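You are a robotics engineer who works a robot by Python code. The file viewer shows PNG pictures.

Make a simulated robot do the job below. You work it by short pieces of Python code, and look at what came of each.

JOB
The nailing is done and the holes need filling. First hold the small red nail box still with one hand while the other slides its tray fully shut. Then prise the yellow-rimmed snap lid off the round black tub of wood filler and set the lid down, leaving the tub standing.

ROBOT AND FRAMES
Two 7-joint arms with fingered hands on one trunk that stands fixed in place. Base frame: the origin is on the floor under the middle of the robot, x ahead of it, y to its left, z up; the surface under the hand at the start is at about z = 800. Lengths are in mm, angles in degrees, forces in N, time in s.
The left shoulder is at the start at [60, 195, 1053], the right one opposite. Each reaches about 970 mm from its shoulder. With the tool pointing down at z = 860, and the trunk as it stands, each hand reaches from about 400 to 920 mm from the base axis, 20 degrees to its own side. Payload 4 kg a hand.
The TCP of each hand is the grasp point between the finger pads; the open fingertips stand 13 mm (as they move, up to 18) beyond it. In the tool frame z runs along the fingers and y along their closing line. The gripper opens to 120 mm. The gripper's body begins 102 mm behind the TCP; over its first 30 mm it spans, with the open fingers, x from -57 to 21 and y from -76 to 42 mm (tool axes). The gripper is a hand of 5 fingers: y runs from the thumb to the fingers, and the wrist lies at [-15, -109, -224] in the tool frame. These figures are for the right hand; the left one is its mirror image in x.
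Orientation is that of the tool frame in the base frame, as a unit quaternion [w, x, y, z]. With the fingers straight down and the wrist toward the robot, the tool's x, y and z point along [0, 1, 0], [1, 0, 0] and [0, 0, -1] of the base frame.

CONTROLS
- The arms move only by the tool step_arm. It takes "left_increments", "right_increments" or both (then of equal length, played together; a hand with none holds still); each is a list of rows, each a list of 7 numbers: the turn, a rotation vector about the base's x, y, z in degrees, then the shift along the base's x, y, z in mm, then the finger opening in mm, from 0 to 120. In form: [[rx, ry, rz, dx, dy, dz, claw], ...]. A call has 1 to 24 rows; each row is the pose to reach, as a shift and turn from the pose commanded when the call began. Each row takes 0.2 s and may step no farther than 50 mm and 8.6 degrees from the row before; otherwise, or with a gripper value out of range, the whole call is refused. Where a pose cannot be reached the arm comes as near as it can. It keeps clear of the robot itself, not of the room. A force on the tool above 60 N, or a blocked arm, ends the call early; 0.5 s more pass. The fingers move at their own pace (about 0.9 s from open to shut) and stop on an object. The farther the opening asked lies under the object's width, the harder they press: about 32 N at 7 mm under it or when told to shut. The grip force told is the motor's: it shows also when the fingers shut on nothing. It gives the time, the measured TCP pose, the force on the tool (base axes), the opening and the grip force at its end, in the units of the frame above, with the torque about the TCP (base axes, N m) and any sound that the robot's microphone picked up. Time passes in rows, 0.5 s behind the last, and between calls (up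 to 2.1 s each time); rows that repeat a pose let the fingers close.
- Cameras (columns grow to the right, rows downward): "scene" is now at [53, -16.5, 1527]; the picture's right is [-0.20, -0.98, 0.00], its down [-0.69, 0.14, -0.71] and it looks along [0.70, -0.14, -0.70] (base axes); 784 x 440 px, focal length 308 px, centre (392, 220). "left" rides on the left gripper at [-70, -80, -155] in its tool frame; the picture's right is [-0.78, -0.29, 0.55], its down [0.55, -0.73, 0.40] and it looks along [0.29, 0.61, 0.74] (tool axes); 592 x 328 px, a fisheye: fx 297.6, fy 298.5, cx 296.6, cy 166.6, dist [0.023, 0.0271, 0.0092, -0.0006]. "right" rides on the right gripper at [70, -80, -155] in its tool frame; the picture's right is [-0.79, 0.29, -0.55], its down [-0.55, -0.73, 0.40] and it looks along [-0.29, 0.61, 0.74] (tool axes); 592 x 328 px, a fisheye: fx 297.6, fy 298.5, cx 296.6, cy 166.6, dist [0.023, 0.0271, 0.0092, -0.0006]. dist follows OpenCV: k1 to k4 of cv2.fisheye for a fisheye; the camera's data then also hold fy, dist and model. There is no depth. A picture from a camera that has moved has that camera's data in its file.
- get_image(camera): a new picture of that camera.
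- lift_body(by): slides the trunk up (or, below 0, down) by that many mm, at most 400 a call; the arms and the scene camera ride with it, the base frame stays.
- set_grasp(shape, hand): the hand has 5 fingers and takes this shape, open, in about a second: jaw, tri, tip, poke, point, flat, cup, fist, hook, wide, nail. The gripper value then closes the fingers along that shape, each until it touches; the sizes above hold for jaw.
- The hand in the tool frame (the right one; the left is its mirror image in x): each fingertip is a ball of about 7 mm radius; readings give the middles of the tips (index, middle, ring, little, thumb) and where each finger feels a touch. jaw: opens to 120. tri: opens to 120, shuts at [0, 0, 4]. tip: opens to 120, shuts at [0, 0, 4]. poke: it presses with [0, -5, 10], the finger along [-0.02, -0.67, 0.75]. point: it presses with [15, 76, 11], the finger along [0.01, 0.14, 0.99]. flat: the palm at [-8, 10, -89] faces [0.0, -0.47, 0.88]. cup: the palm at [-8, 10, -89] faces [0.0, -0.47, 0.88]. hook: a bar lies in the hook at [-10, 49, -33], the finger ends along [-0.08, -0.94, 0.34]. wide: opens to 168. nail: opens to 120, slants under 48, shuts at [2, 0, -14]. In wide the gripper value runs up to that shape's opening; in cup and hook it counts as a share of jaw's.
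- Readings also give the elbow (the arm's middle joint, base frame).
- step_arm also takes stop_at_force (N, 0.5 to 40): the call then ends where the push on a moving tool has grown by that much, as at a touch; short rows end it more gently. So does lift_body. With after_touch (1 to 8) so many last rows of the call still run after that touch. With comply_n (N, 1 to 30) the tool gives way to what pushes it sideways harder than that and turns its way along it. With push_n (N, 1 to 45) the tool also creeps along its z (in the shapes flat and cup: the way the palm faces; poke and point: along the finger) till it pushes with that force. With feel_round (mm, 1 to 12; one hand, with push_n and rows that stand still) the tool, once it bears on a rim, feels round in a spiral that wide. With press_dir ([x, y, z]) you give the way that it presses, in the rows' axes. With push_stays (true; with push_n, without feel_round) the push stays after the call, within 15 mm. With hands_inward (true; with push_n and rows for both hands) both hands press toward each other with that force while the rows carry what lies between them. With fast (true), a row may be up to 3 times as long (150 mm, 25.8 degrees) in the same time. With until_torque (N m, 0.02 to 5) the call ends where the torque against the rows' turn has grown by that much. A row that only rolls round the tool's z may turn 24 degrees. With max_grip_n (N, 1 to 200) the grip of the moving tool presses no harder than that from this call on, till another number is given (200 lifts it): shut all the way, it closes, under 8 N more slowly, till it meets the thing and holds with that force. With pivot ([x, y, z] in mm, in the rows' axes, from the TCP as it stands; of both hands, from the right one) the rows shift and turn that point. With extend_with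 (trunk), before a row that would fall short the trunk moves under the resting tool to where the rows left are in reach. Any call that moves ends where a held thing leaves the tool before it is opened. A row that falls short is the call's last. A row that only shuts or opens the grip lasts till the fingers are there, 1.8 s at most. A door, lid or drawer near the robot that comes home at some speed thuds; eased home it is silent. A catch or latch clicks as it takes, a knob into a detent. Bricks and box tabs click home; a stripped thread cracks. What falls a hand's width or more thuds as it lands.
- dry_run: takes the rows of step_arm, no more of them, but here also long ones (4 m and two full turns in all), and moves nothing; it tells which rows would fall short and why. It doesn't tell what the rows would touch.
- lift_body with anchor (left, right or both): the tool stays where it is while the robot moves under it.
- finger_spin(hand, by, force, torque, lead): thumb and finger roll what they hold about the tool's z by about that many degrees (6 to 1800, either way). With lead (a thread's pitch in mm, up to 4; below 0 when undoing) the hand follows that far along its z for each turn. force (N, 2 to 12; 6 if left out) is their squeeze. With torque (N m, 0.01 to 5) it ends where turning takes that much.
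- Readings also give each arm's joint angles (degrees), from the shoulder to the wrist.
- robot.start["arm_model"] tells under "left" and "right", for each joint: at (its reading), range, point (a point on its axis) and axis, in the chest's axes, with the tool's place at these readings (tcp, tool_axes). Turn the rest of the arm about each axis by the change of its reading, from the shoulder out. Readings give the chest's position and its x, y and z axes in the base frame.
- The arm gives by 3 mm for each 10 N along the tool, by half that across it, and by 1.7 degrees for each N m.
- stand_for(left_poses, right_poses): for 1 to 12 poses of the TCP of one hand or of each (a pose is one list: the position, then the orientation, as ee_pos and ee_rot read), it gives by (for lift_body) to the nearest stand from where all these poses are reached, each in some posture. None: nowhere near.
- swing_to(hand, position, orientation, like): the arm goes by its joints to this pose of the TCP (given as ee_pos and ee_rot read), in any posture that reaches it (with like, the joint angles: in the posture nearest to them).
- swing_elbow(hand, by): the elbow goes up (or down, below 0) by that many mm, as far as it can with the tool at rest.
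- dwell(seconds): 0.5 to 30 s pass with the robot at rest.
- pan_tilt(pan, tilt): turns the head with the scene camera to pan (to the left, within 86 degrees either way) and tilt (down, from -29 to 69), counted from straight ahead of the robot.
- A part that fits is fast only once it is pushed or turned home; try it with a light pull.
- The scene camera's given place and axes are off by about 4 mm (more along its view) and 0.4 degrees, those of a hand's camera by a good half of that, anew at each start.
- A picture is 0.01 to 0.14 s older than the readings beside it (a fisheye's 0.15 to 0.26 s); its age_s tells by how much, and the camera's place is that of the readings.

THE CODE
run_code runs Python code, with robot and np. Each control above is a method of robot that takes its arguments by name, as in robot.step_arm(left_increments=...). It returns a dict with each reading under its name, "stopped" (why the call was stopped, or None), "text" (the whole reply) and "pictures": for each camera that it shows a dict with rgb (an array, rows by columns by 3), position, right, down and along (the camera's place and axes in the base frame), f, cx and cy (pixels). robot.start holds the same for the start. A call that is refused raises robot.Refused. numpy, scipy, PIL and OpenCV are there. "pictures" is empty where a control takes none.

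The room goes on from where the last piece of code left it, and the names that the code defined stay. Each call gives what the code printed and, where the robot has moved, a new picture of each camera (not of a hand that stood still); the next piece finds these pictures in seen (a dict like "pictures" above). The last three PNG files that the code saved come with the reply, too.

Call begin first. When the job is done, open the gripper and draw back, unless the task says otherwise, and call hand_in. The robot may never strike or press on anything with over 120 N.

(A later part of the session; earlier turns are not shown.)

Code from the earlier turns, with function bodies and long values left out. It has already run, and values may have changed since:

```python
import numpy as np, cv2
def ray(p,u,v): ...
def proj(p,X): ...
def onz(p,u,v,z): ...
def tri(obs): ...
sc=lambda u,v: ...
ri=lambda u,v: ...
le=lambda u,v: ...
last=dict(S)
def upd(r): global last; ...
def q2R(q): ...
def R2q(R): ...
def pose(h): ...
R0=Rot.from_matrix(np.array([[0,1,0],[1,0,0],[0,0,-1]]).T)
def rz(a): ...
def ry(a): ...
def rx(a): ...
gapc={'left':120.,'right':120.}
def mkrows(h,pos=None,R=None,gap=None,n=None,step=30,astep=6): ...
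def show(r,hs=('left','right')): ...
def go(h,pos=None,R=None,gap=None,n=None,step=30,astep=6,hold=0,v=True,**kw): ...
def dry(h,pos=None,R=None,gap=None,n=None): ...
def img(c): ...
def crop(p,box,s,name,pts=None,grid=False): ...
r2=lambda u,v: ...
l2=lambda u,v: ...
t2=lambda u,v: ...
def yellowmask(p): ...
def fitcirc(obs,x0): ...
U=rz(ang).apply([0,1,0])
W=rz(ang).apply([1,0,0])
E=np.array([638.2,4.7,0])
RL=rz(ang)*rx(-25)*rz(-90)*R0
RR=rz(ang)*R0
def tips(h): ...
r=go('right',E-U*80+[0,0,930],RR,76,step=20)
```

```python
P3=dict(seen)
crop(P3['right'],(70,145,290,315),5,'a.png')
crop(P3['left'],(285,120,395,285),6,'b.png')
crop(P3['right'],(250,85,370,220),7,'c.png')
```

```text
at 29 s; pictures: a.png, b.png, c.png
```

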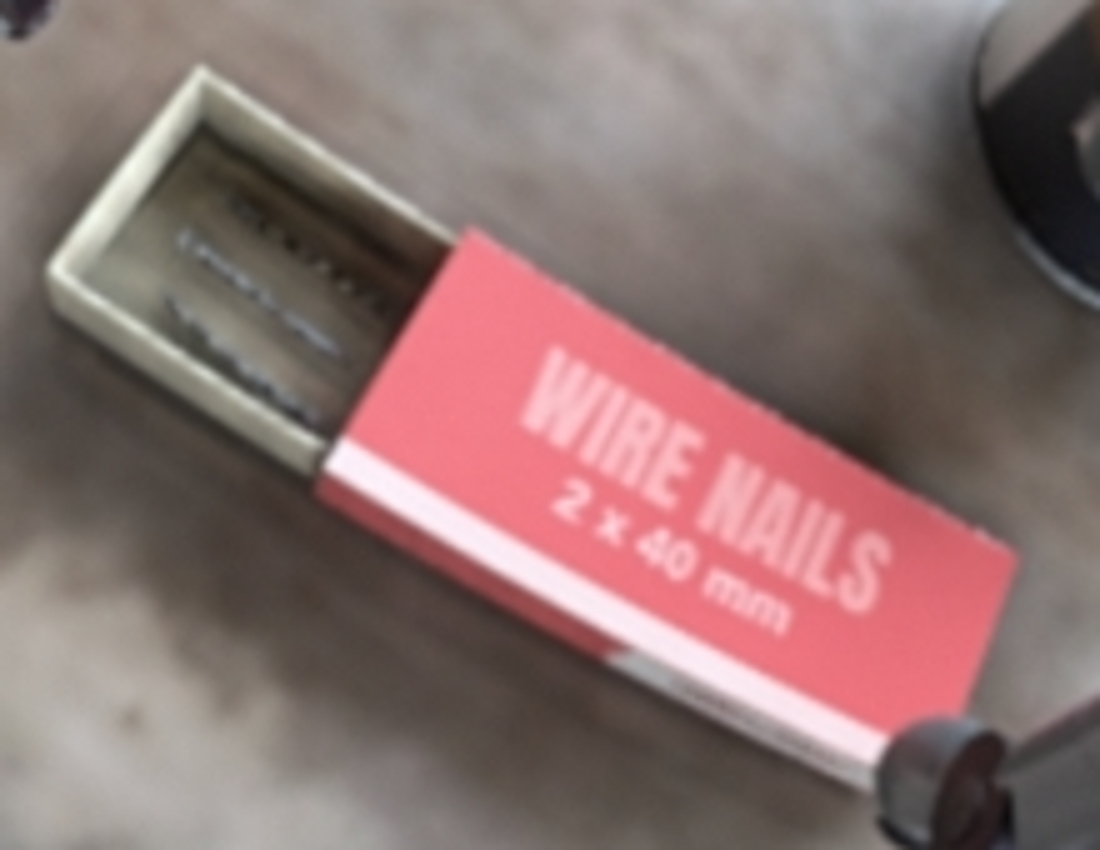

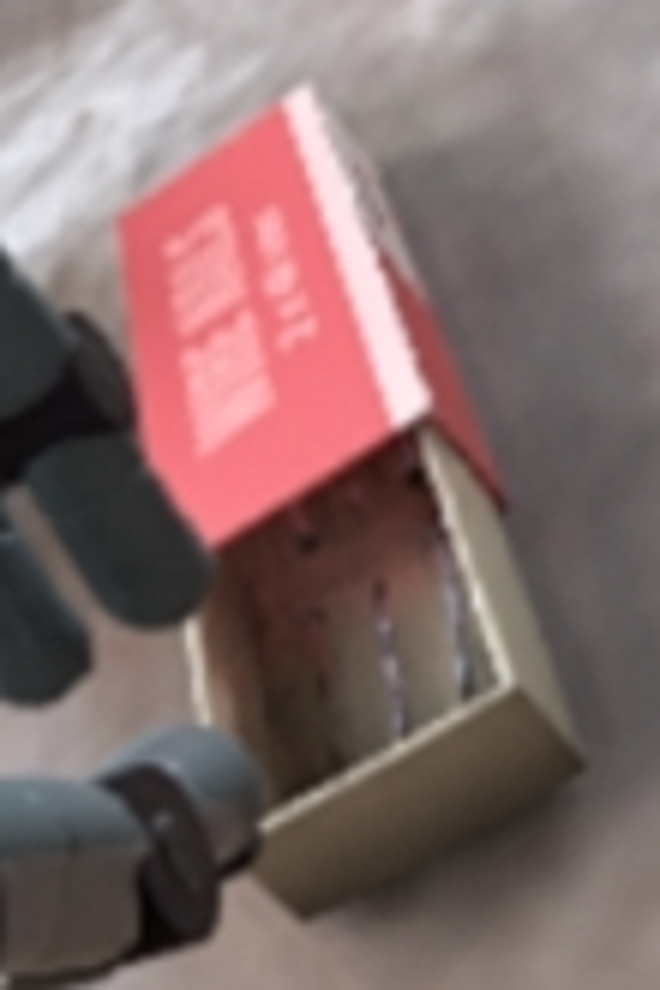

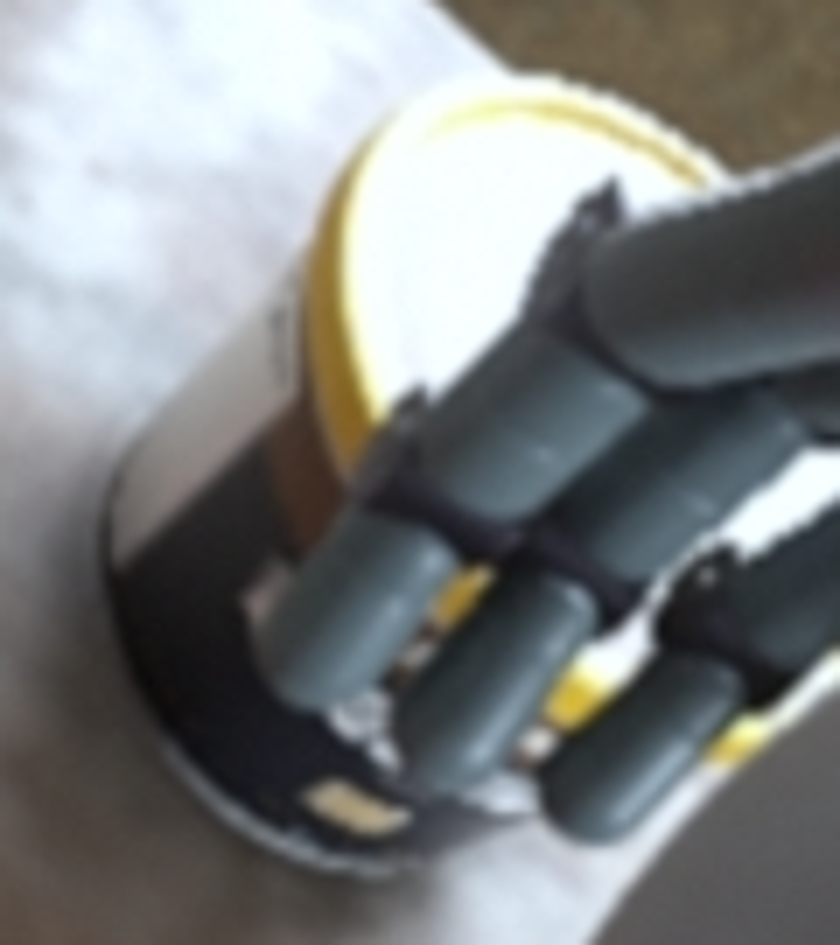

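```python
r3=lambda u,v:(P3['right'],70+u/5-.5,145+v/5-.5)
l3=lambda u,v:(P3['left'],285+u/6-.5,120+v/6-.5)
print('sleeve far-left',tri([r3(470,226),r2(272,230),l2(231,699)]))
print('sleeve near-left',tri([r3(322,468),l3(432,412),r2(135,483),l2(340,833)]))
print('sleeve near-left',tri([r3(322,468),l3(432,412)]))
print('sleeve near-left bottom',tri([r3(315,494),l3(507,506)]))
print('sleeve far-right',tri([r3(1020,557),l3(115,220)]))
print('sleeve near-right',tri([l3(310,84),r2(750,781),l2(665,547)]))
print('tray near',tri([r3(47,271),l3(516,682)]))
print('tray near bottom',tri([r3(55,310),l3(586,766)]))
for z in (825,828,831):
    print(z,[onz(*o,z)[:2] for o in (r3(470,226),r3(322,468),r3(1020,557),r3(47,271),r3(201,64),l3(432,412),l3(115,220),l3(310,84),l3(516,682))])
```

```text
sleeve far-left (array([663.2,   7.9, 820.6]), array([1.2, 0.3, 0.9]))
sleeve near-left (array([610.3,   2.5, 825.7]), array([1.9, 1.4, 1.4, 1.3]))
sleeve near-left (array([609.7,   2.8, 826.8]), array([1.5, 1.5]))
sleeve near-left bottom (array([609.8,   2.4, 802.5]), array([1.6, 1.6]))
sleeve far-right (array([ 672.8, -114.5,  828.5]), array([2.5, 2.5]))
sleeve near-right (array([ 623. , -122. ,  827.2]), array([0.7, 0.6, 1.1]))
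tray near (array([606.7,  60.6, 823.7]), array([1.1, 1.1]))
tray near bottom (array([606.4,  60.6, 802.6]), array([1.6, 1.6]))
825 [array([660.3,   7.6]), array([608.5,   2.6]), array([ 671.6, -116.1]), array([605.3,  60. ]), array([651.7,  64.8]), array([612. ,   0.1]), array([ 678.6, -123.1]), array([ 624.7, -128. ]), array([607.3,  61.8])]
828 [array([659.1,   7.4]), array([608. ,   2.5]), array([ 670.3, -114.9]), array([604.8,  59.1]), array([650.6,  63.9]), array([610.8,   4.2]), array([ 676.2, -116.7]), array([ 623.3, -121.5]), array([606.2,  64.7])]
831 [array([658. ,   7.2]), array([607.4,   2.3]), array([ 669. , -113.7]), array([604.2,  58.3]), array([649.5,  63.1]), array([609.6,   8.3]), array([ 673.7, -110.3]), array([ 621.8, -115. ]), array([605. ,  67.7])]
at 29 s; pictures: none, as the robot has not moved
```

```python
E=np.array([635.5,5,0.])
r=go('right',E-U*78+[0,0,860],RR,72,step=15)
r=go('right',E-U*78+[0,0,818],RR,72,step=5,stop_at_force=4)
print(tips('right'))
```

```text
t 30.6 stopped: None
  right pos [642.2, -72.9, 861.3] rot [0.001, 0.672, 0.741, 0.002] F [-1.0, -0.3, -0.4] T [0.0, 0.0, 0.02] gap 72.0 grip 0.1
t 32.9 stopped: None
  right pos [642.1, -72.2, 816.4] rot [0.0, 0.672, 0.741, 0.002] F [0.3, -0.2, 0.7] T [-0.01, 0.01, 0.01] gap 72.0 grip 0.1
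[[ 684.5  -62.2  811. ]
 [ 685.8  -78.3  811.8]
 [ 688.6  -95.3  816.3]
 [ 692.7 -109.1  830.7]
 [ 598.8  -77.   812.4]]
at 33 s; pictures: scene, right
```

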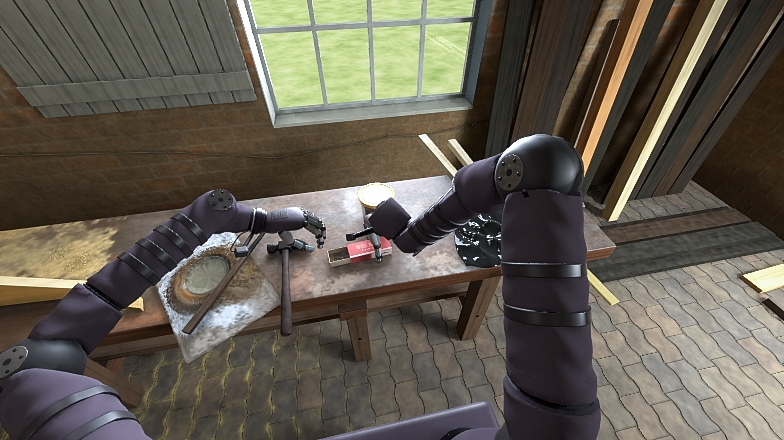

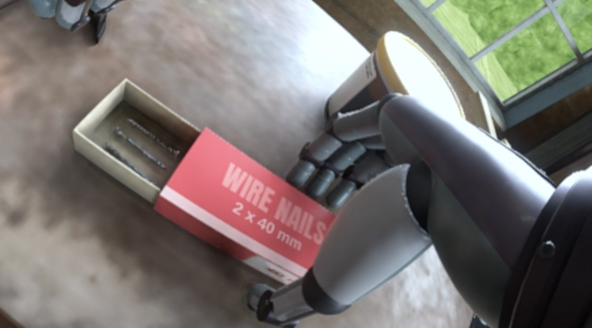

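```python
P4=dict(seen)
r=go('right',None,None,58,n=2,max_grip_n=12)
r=go('right',None,None,40,n=4,max_grip_n=12)
print(r['text'])
print(tips('right'))
```

```text
t 34.2 stopped: None
  right pos [641.9, -72.2, 816.2] rot [0.0, 0.672, 0.741, 0.002] F [0.2, -0.2, -0.4] T [0.0, 0.01, 0.02] gap 57.2 grip 0.1
   left_mean force [0.05, 0.3, -0.17]
   right_mean force [-0.08, -0.23, 0.09]
t 35.6 stopped: None
  right pos [641.9, -72.1, 816.2] rot [0.0, 0.672, 0.741, 0.002] F [0.0, 0.3, -0.7] T [0.01, -0.02, 0.0] gap 45.1 grip 11.8
   left_mean force [0.33, -0.29, -0.06]
   right_mean force [-0.11, -0.06, 0.11]
   right_touch [[5.8, 23.8, 5.4], [-11.4, 23.9, 4.1], [-27.0, 22.9, 0.3], None, [-0.1, -26.7, 4.0]]
t: 35.6
left_ee_pos: [627.8, 92.1, 879.5]
left_ee_rot: [0.217, 0.975, 0.047, 0.008]
left_ft_force: [0.5, -0.4, -0.1]
left_mean force: [0.33, -0.29, -0.06]
left_ft_torque: [0.01, 0.01, 0.0]
left_finger_gap: 9.2
left_grasp_force: 0.1
left_shape: jaw
left_fingertips: [[-6.5, 12.3, 4.8], [11.4, 12.2, 4.7], [27.5, 12.7, -0.8], [42.6, 15.2, -14.9], [-0.8, -13.8, 3.6]]
left_joint angles: [51.5, 72.5, 81.4, 93.7, -37.8, 53.1, -60.5]
left_elbow: [299.9, 456.6, 1068.5]
right_ee_pos: [641.9, -72.1, 816.2]
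right_ee_rot: [0.0, 0.672, 0.741, 0.002]
right_ft_force: [0.0, 0.3, -0.7]
right_mean force: [-0.11, -0.06, 0.11]
right_ft_torque: [0.01, -0.02, 0.0]
right_finger_gap: 45.1
right_grasp_force: 11.8
right_shape: jaw
right_fingertips: [[5.9, 28.6, 5.1], [-10.9, 28.7, 4.3], [-28.2, 28.4, 0.4], [-42.0, 25.5, -15.4], [0.5, -32.1, 3.9]]
right_touch: [[5.8, 23.8, 5.4], [-11.4, 23.9, 4.1], [-27.0, 22.9, 0.3], -, [-0.1, -26.7, 4.0]]
right_joint angles: [-7.9, 40.1, -3.3, 115.9, -131.3, 18.9, 121.9]
right_elbow: [312.5, -249.9, 1296.3]
right joints allow a turn about the tool's z of: [150.0, -340.0]
trunk travel left (down, up): [-475.0, 115.0]
chest position: [2.2, 1.1, 1052.9]
chest axes: [[1.0, 0.0, -0.0025], [0.0, 1.0, -0.0006], [0.0025, 0.0006, 1.0]]
head pan, tilt: [-11.4, 44.4]
[[ 669.8  -63.4  811.2]
 [ 671.5  -80.1  812. ]
 [ 672.9  -97.4  815.8]
 [ 671.3 -111.5  831.6]
 [ 609.9  -74.7  812.2]]
at 36 s; pictures: scene, right
```

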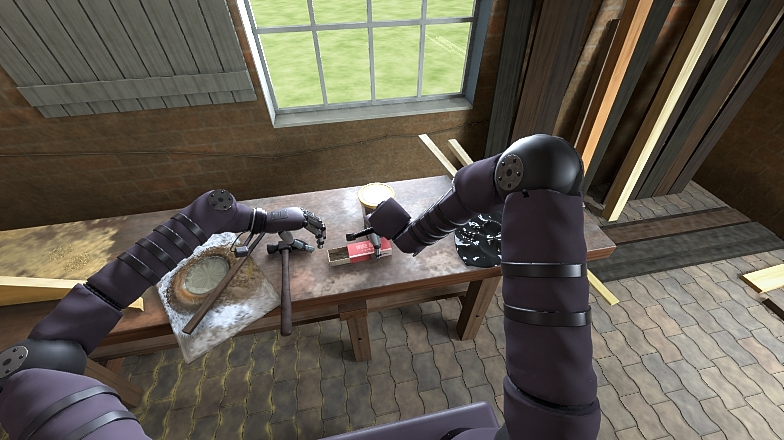

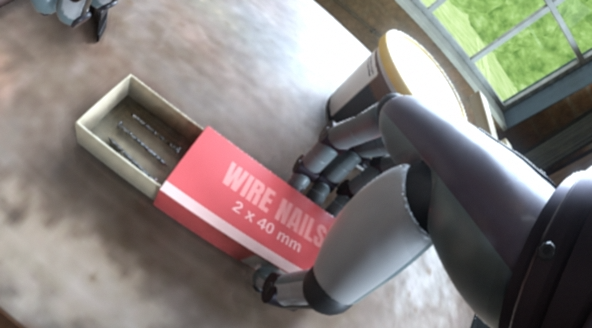

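```python
P5=dict(seen)
crop(P5['right'],(60,60,300,280),5,'a.png')
r=go('left',None,RL,5,n=3)
r=go('left',E+U*88-W*2+[0,0,840],RL,5,step=12)
r=go('left',E+U*86-W*2+[0,0,820.5],RL,5,step=4,stop_at_force=3)
print(tips('left'))
```

```text
t 36.8 stopped: None
  left pos [627.8, 92.0, 879.5] rot [0.213, 0.976, 0.047, 0.014] F [-0.1, -0.1, -0.8] T [0.01, -0.02, 0.01] gap 5.5 grip 0.0
   right_touch [[5.5, 24.1, 4.7], [-10.3, 22.0, 3.3], [-27.3, 22.9, 0.4], None, [0.6, -26.8, 4.6]]
t 38.2 stopped: None
  left pos [624.6, 94.3, 840.0] rot [0.218, 0.975, 0.042, 0.011] F [0.6, 0.5, 0.7] T [-0.04, 0.04, 0.02] gap 5.8 grip 0.2
   right_touch [[5.6, 23.7, 5.0], [-11.3, 23.9, 3.6], [-28.0, 22.6, 0.3], None, [0.4, -27.1, 4.4]]
t 39.7 stopped: None
  left pos [626.1, 88.3, 820.5] rot [0.218, 0.975, 0.047, 0.009] F [0.3, 0.7, 0.0] T [0.0, 0.02, 0.03] gap 5.8 grip 0.1
   right_touch [[5.5, 24.4, 4.7], [-11.1, 24.7, 4.5], [-27.5, 22.8, -0.3], None, [-0.3, -27.3, 4.5]]
[[620.9  77.5 820.3]
 [638.1  79.7 820.6]
 [653.8  80.7 824.4]
 [669.4  87.7 838.7]
 [624.8  96.6 811.9]]
at 40 s; pictures: scene, left, a.png
```

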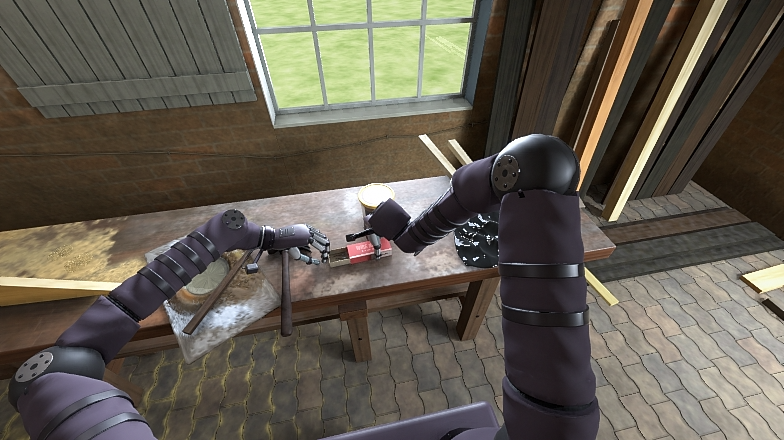

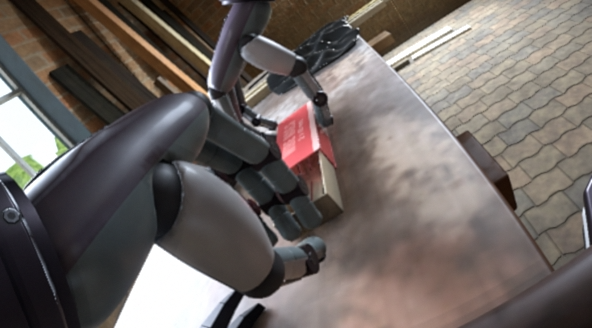

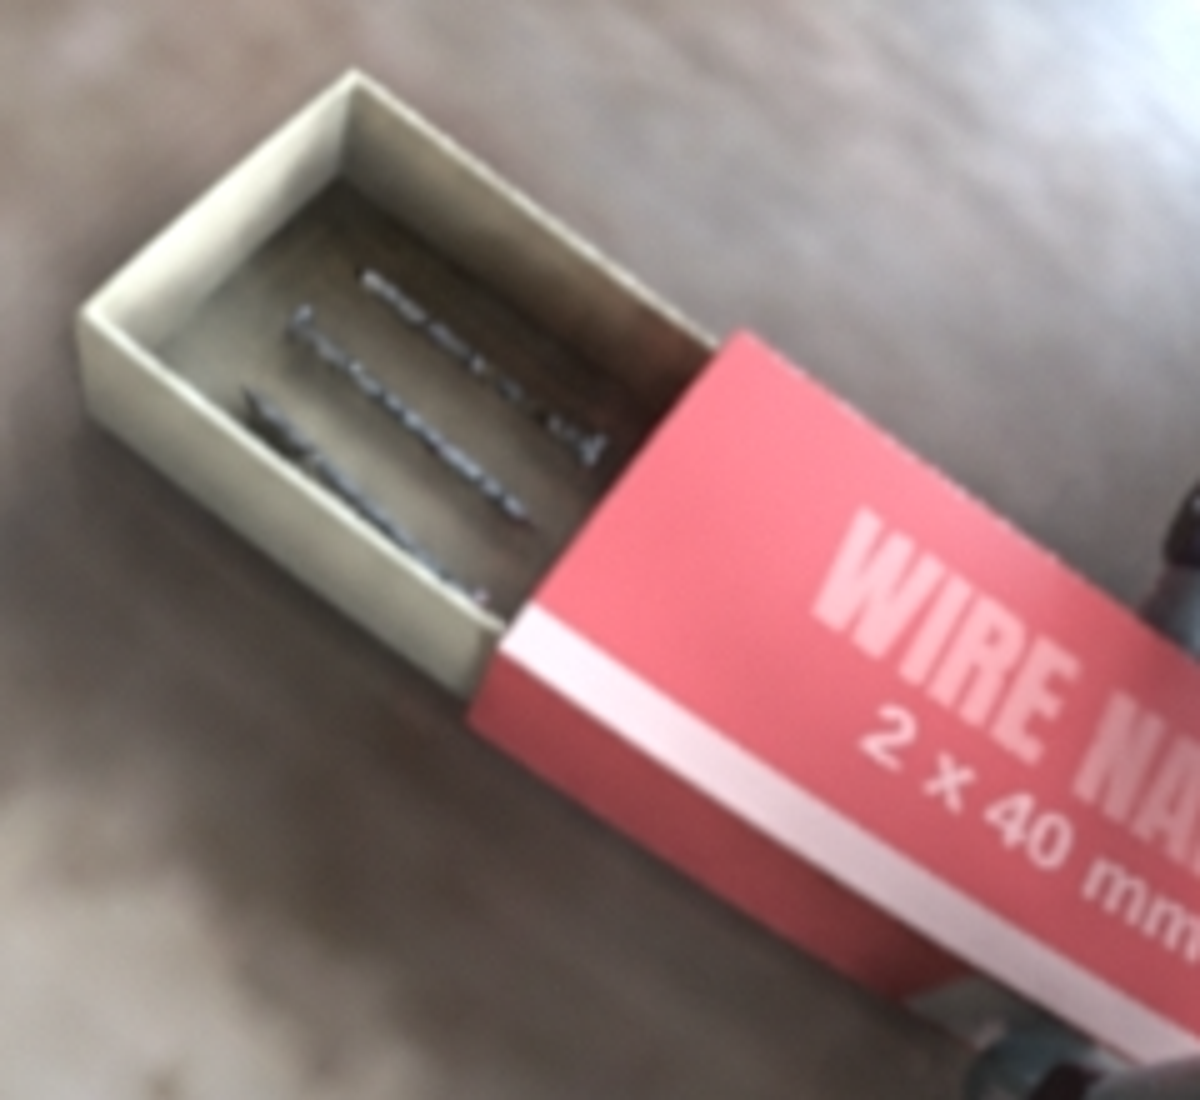

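```python
r5=lambda u,v:(P5['right'],60+u/5-.5,60+v/5-.5)
a,b=onz(*r5(741,326),827),onz(*r5(498,650),827)
c,d=onz(*r5(354,66),824),onz(*r5(80,312),824)
print(a,b,c,d)
ax=(c+d)/2-(a+b)/2; print(ax,np.degrees(np.arctan2(-ax[0],ax[1])))
p=img('right'); crop(p,(0,0,300,280),4,'a.png',pts=tips('left'))
```

```text
[660.2   6.4 827. ] [609.8   3.2 827. ] [655.3  64.3 824. ] [609.3  61.3 824. ]
[-2.7 58.  -3. ] 2.668841586862142
at 40 s; pictures: a.png
```

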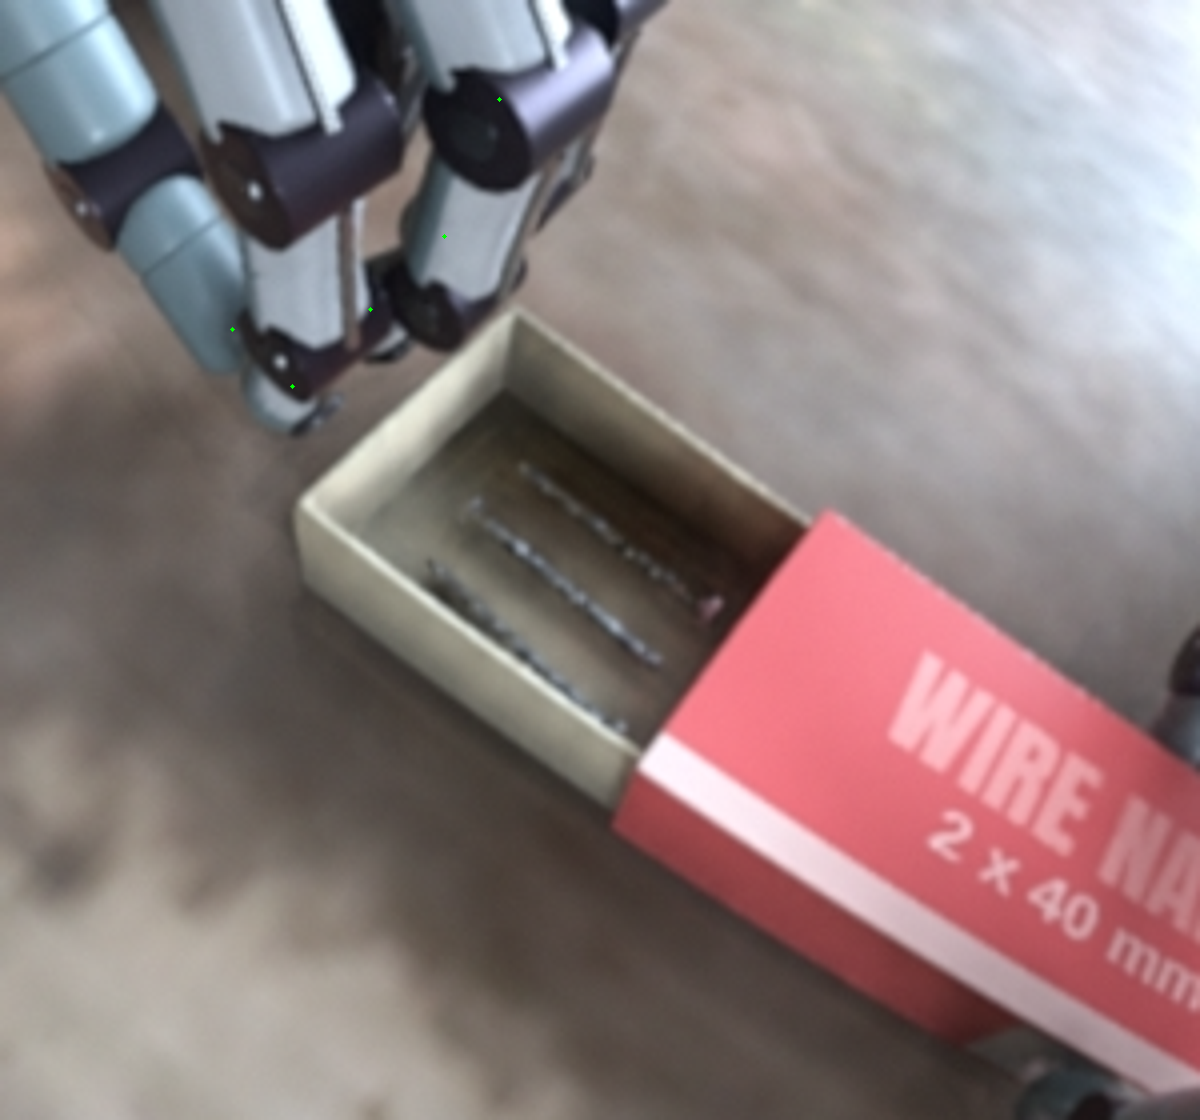

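```python
ang=3.6
U=rz(ang).apply([0,1,0]); W=rz(ang).apply([1,0,0]); E=np.array([635,4.8,0])
RL=rz(ang)*rx(-25)*rz(-90)*R0
r=go('left',E+U*80-W*2.5+[0,0,819.5],RL,5,n=3,stop_at_force=5)
r=go('left',E+U*40-W*2.5+[0,0,819.5],RL,5,n=14,stop_at_force=7)
show(r)
print(tips('left'))
p=img('right'); crop(p,(0,0,300,280),4,'a.png')
```

```text
t 40.7 stopped: None
  left pos [627.1, 85.7, 820.1] rot [0.214, 0.976, 0.034, 0.006] F [0.4, 0.3, 0.1] T [-0.01, -0.03, 0.01] gap 5.7 grip 0.1
   left_touch [None, [11.9, 20.3, 6.0], None, None, None]
   right_touch [[6.2, 24.2, 4.7], [-10.6, 23.7, 3.7], [-28.8, 22.7, -0.2], None, [0.6, -27.4, 3.0]]
t 44.1 stopped: None
  left pos [630.0, 43.6, 820.1] rot [0.215, 0.976, 0.03, 0.008] F [0.1, 0.3, 0.4] T [0.0, -0.01, 0.03] gap 5.9 grip 0.1
   left_touch [None, [10.3, 22.0, 7.5], None, None, None]
   right_touch [[6.1, 24.1, 4.1], [-11.3, 23.9, 4.2], [-28.4, 23.3, 0.3], None, [-0.3, -26.4, 4.4]]
t 44.1 stopped: None
  left pos [630.0, 43.6, 820.1] rot [0.215, 0.976, 0.03, 0.008] F [0.1, 0.3, 0.4] T [0.0, -0.01, 0.03] gap 5.9 grip 0.1
  right pos [641.8, -73.3, 816.3] rot [0.0, 0.672, 0.741, 0.002] F [0.7, -0.6, -1.1] T [0.04, 0.02, -0.01] gap 44.6 grip 11.7
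   left_touch [None, [10.3, 22.0, 7.5], None, None, None]
   right_touch [[6.1, 24.1, 4.1], [-11.3, 23.9, 4.2], [-28.4, 23.3, 0.3], None, [-0.3, -26.4, 4.4]]
[[624.5  33.  819.8]
 [641.3  32.3 819.1]
 [657.4  35.1 824.1]
 [673.2  41.4 838.5]
 [629.   52.  811.6]]
at 44 s; pictures: scene, left, a.png
```

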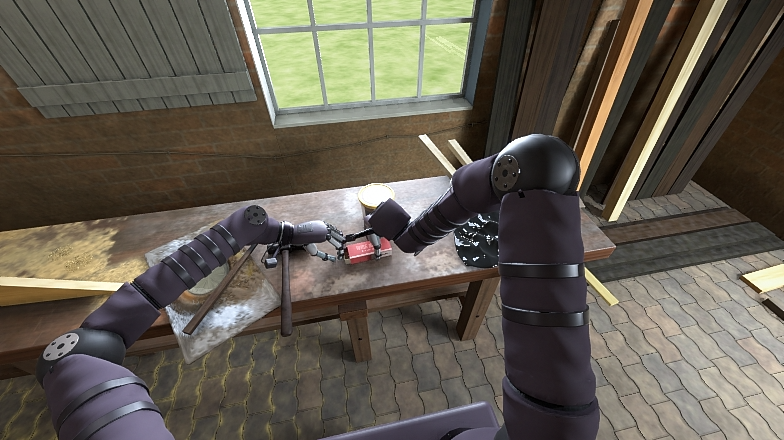

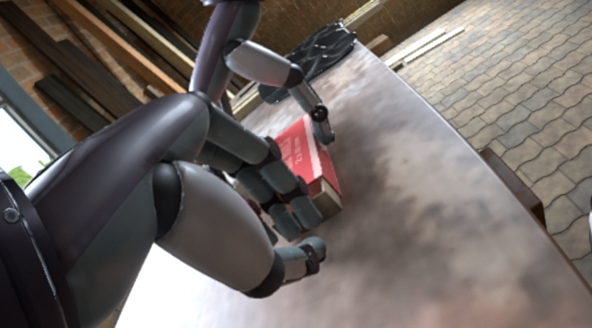

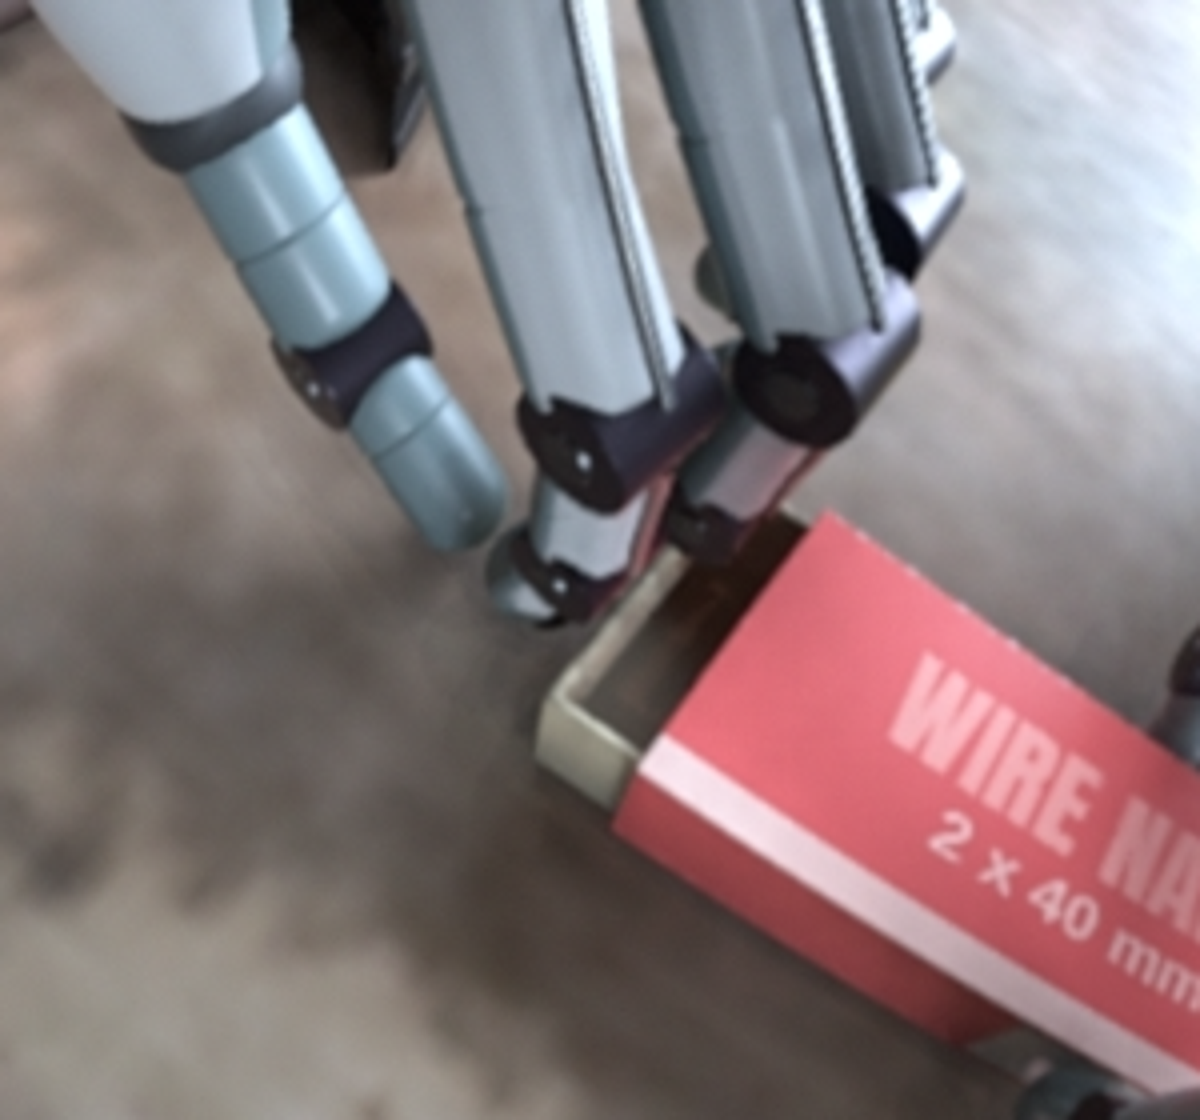

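```python
c=onz(p,552/4-.5,700/4-.5,824); b=onz(p,638/4-.5,767/4-.5,827)
rem=(c-b)@U; print(c,b,rem)
pp,_=pose('left')
r=go('left',pp-U*(rem-2)+[0,0,-0.3],RL,5,n=10,stop_at_force=3)
show(r)
p=img('right'); crop(p,(100,110,240,230),8,'a.png')
p2=img('left'); crop(p2,(260,130,380,260),8,'b.png')
```

```text
[610.1  17.4 824. ] [609.2   3.1 827. ] 14.276678255254579
t 46.6 stopped: None
  left pos [629.9, 31.2, 818.0] rot [0.215, 0.976, 0.029, 0.007] F [0.5, 0.8, -0.3] T [-0.01, -0.04, 0.02] gap 5.8 grip 0.0
   left_touch [None, [12.5, 23.8, 6.1], None, None, None]
   right_touch [[6.0, 23.6, 5.3], [-10.7, 23.6, 4.0], [-27.2, 23.0, -0.1], None, [-0.4, -26.9, 3.8]]
t 46.6 stopped: None
  left pos [629.9, 31.2, 818.0] rot [0.215, 0.976, 0.029, 0.007] F [0.5, 0.8, -0.3] T [-0.01, -0.04, 0.02] gap 5.8 grip 0.0
  right pos [641.8, -73.4, 816.2] rot [0.0, 0.672, 0.741, 0.002] F [-0.1, -1.0, 0.6] T [0.0, -0.01, -0.01] gap 44.6 grip 11.6
   left_touch [None, [12.5, 23.8, 6.1], None, None, None]
   right_touch [[6.0, 23.6, 5.3], [-10.7, 23.6, 4.0], [-27.2, 23.0, -0.1], None, [-0.4, -26.9, 3.8]]
at 47 s; pictures: scene, left, a.png, b.png
```

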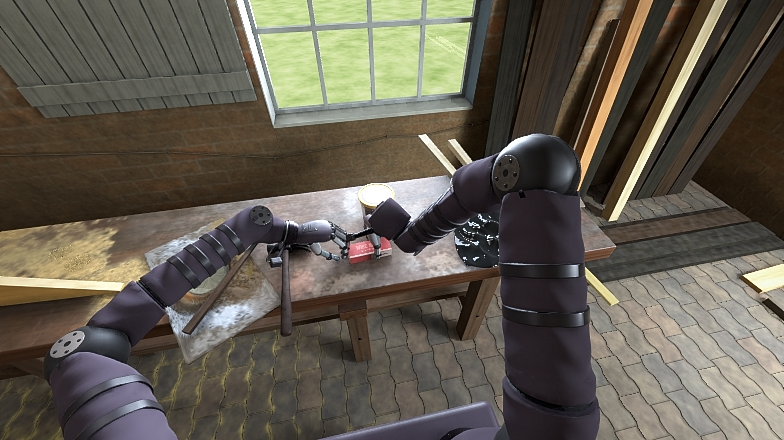

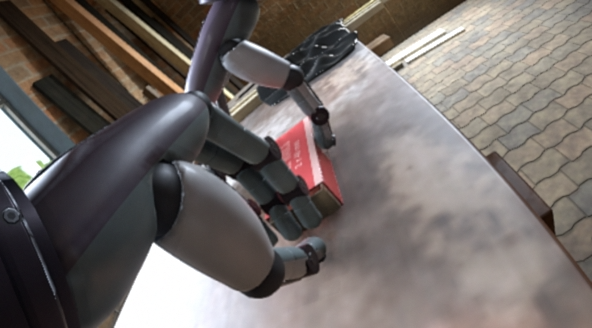

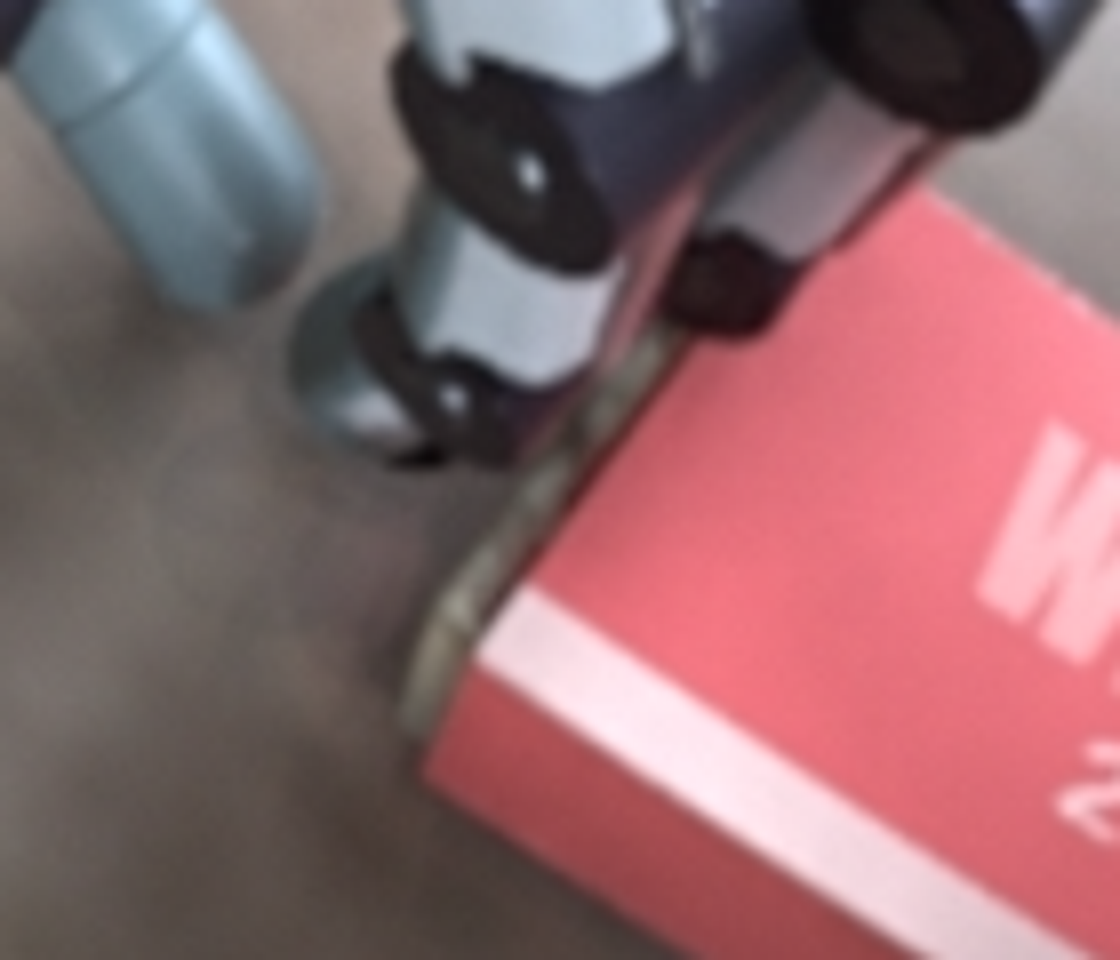

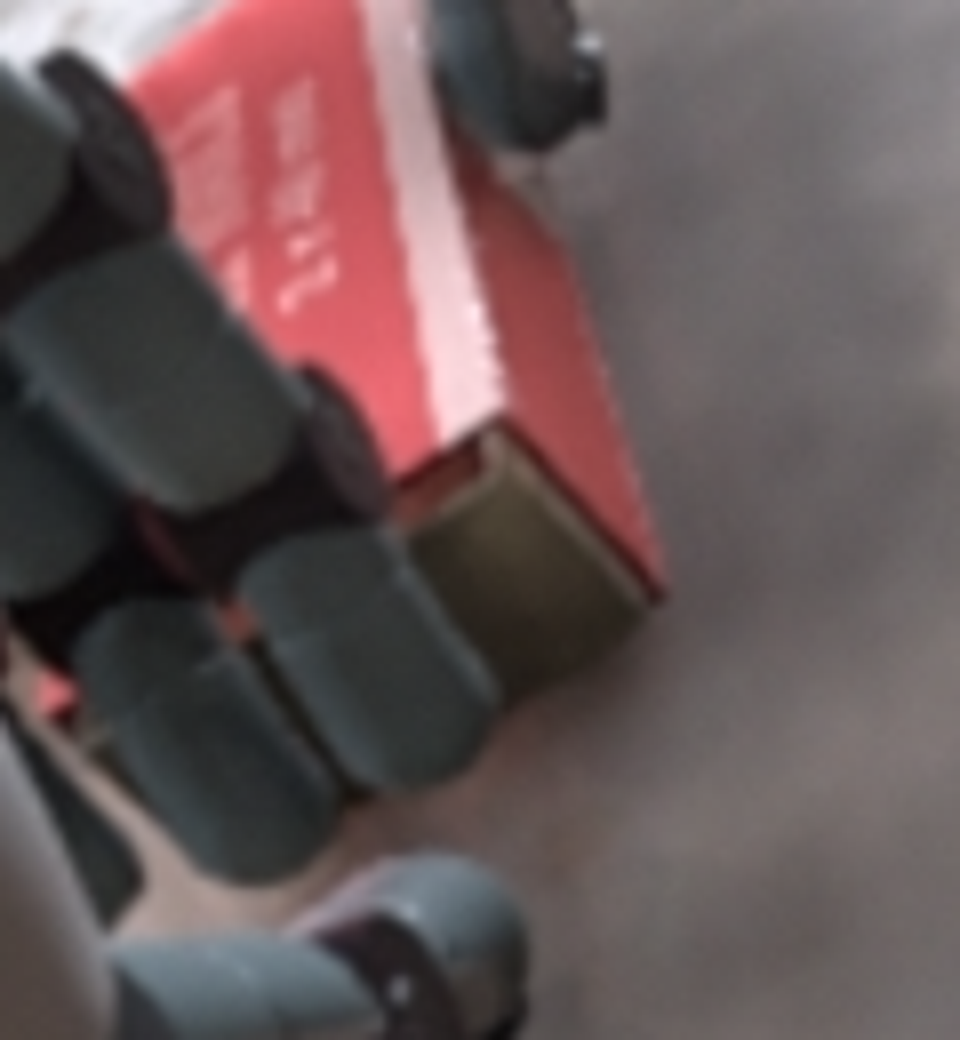

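```python
c=onz(p,100+440/8-.5,110+607/8-.5,824.5); b=onz(p,100+477/8-.5,110+660/8-.5,827)
rem=(c-b)@U; print(c,b,rem)
def rel(h,d,rv=(0,0,0),gap=None,n=4,hold=0,v=True,**kw):
    g=gapc[h] if gap is None else gap; gapc[h]=g
    d=np.array(d,float);rv=np.array(rv,float)
    rows=[[*map(float,rv*i/n),*map(float,d*i/n),float(g)] for i in range(1,n+1)]; rows+=[rows[-1]]*hold
    r=upd(robot.step_arm(**{h+'_increments':rows},**kw))
    if v: show(r)
    return r
r=rel('left',-U*3.2+[0,0,0.5],n=6,stop_at_force=3)
p=img('right'); crop(p,(100,110,240,230),8,'a.png')
p2=img('left'); crop(p2,(260,130,380,260),8,'b.png')
```

```text
[611.1   6.9 824.5] [608.9   2.7 827. ] 4.0674762958242106
t 48.2 stopped: None
  left pos [631.1, 27.9, 819.2] rot [0.215, 0.976, 0.03, 0.007] F [-0.3, 2.9, 1.4] T [-0.06, -0.05, 0.0] gap 5.4 grip 0.0
  right pos [641.9, -72.8, 816.2] rot [0.0, 0.672, 0.74, 0.002] F [0.8, -1.2, -0.6] T [-0.01, -0.01, -0.04] gap 44.6 grip 12.0
   left_touch [None, [11.8, 24.1, 4.2], None, None, None]
   right_touch [[4.8, 24.6, 5.3], [-10.3, 23.8, 4.3], [-27.3, 22.8, -0.2], None, [-0.5, -27.0, 3.8]]
at 48 s; pictures: scene, left, a.png, b.png
```

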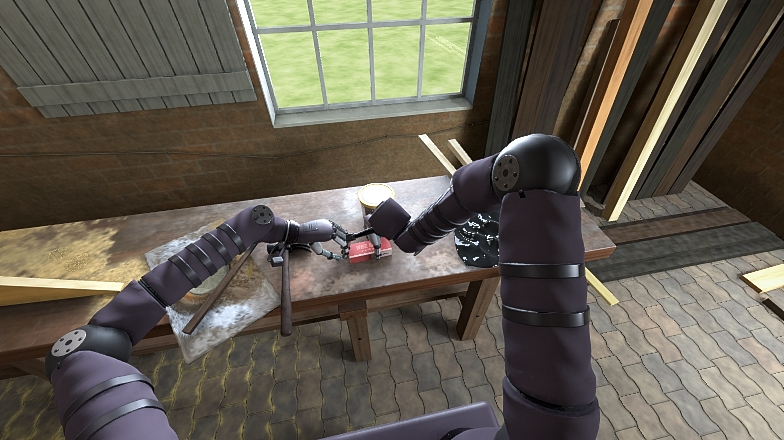

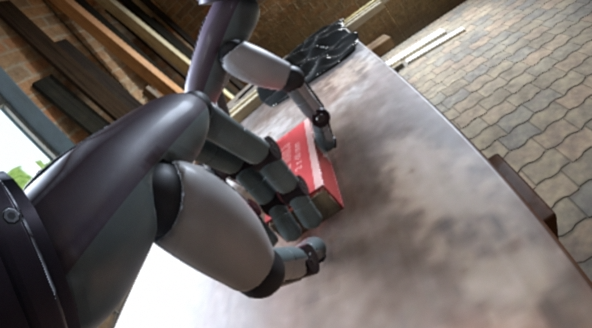

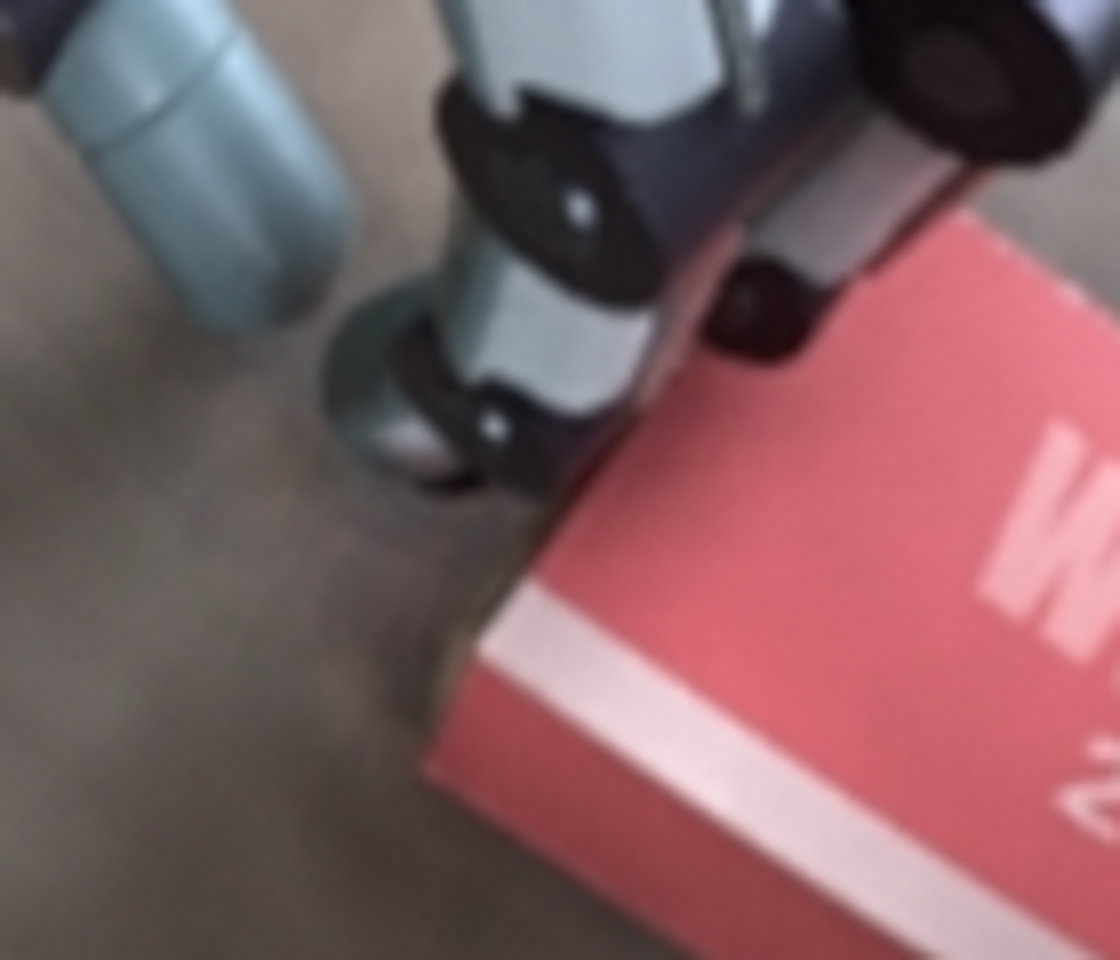

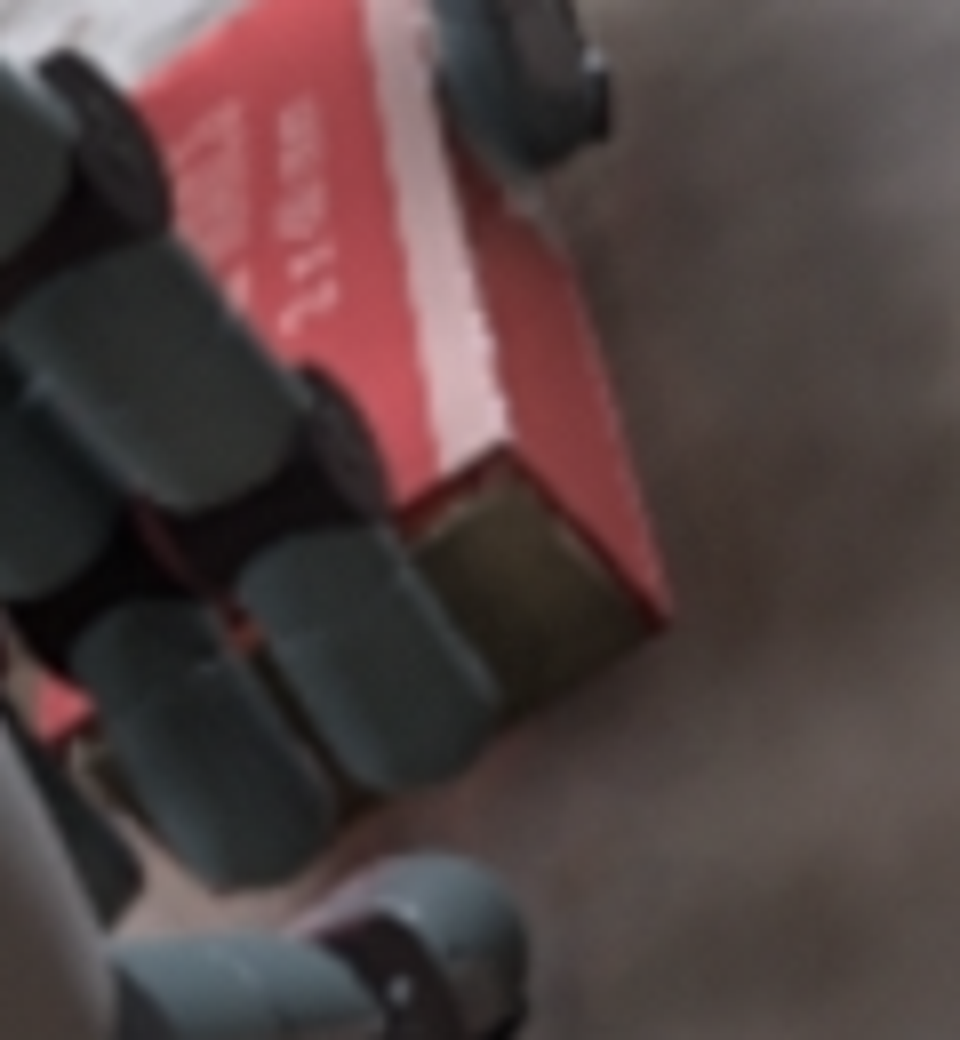

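```python
r=rel('left',U*40+[0,0,12],n=5)
RL2=rz(ang)*rx(-35)*rz(-90)*R0
r=go('left',E+U*35-W*5+[0,0,836],RL2,36,n=5,hold=1)
print(tips('left'))
p=img('right'); crop(p,(100,110,240,230),8,'a.png'); Pa=p
p2=img('left'); crop(p2,(260,130,380,260),8,'b.png')
```

```text
t 49.6 stopped: None
  left pos [629.1, 69.3, 829.9] rot [0.215, 0.976, 0.03, 0.008] F [0.2, -0.4, 0.3] T [0.02, -0.01, 0.0] gap 5.7 grip 0.1
  right pos [642.7, -72.5, 816.5] rot [0.0, 0.672, 0.741, 0.002] F [-0.2, -0.2, 0.6] T [0.0, -0.03, -0.02] gap 44.6 grip 12.0
   right_touch [[5.7, 24.0, 5.3], [-11.0, 24.0, 4.0], [-26.5, 23.1, 0.5], None, [-0.4, -26.8, 4.0]]
t 51.1 stopped: None
  left pos [628.9, 40.6, 838.3] rot [0.302, 0.953, 0.028, 0.007] F [0.3, 0.2, 0.3] T [0.01, -0.02, 0.01] gap 35.6 grip 0.0
   right_touch [[5.3, 23.5, 5.2], [-11.7, 23.8, 4.1], [-27.0, 23.2, -0.1], None, [-0.1, -26.9, 4.2]]
[[624.1  17.1 848.7]
 [642.3  18.1 848.4]
 [658.3  20.9 853.4]
 [673.2  29.3 867.3]
 [627.5  59.9 820. ]]
at 51 s; pictures: scene, left, a.png, b.png
```

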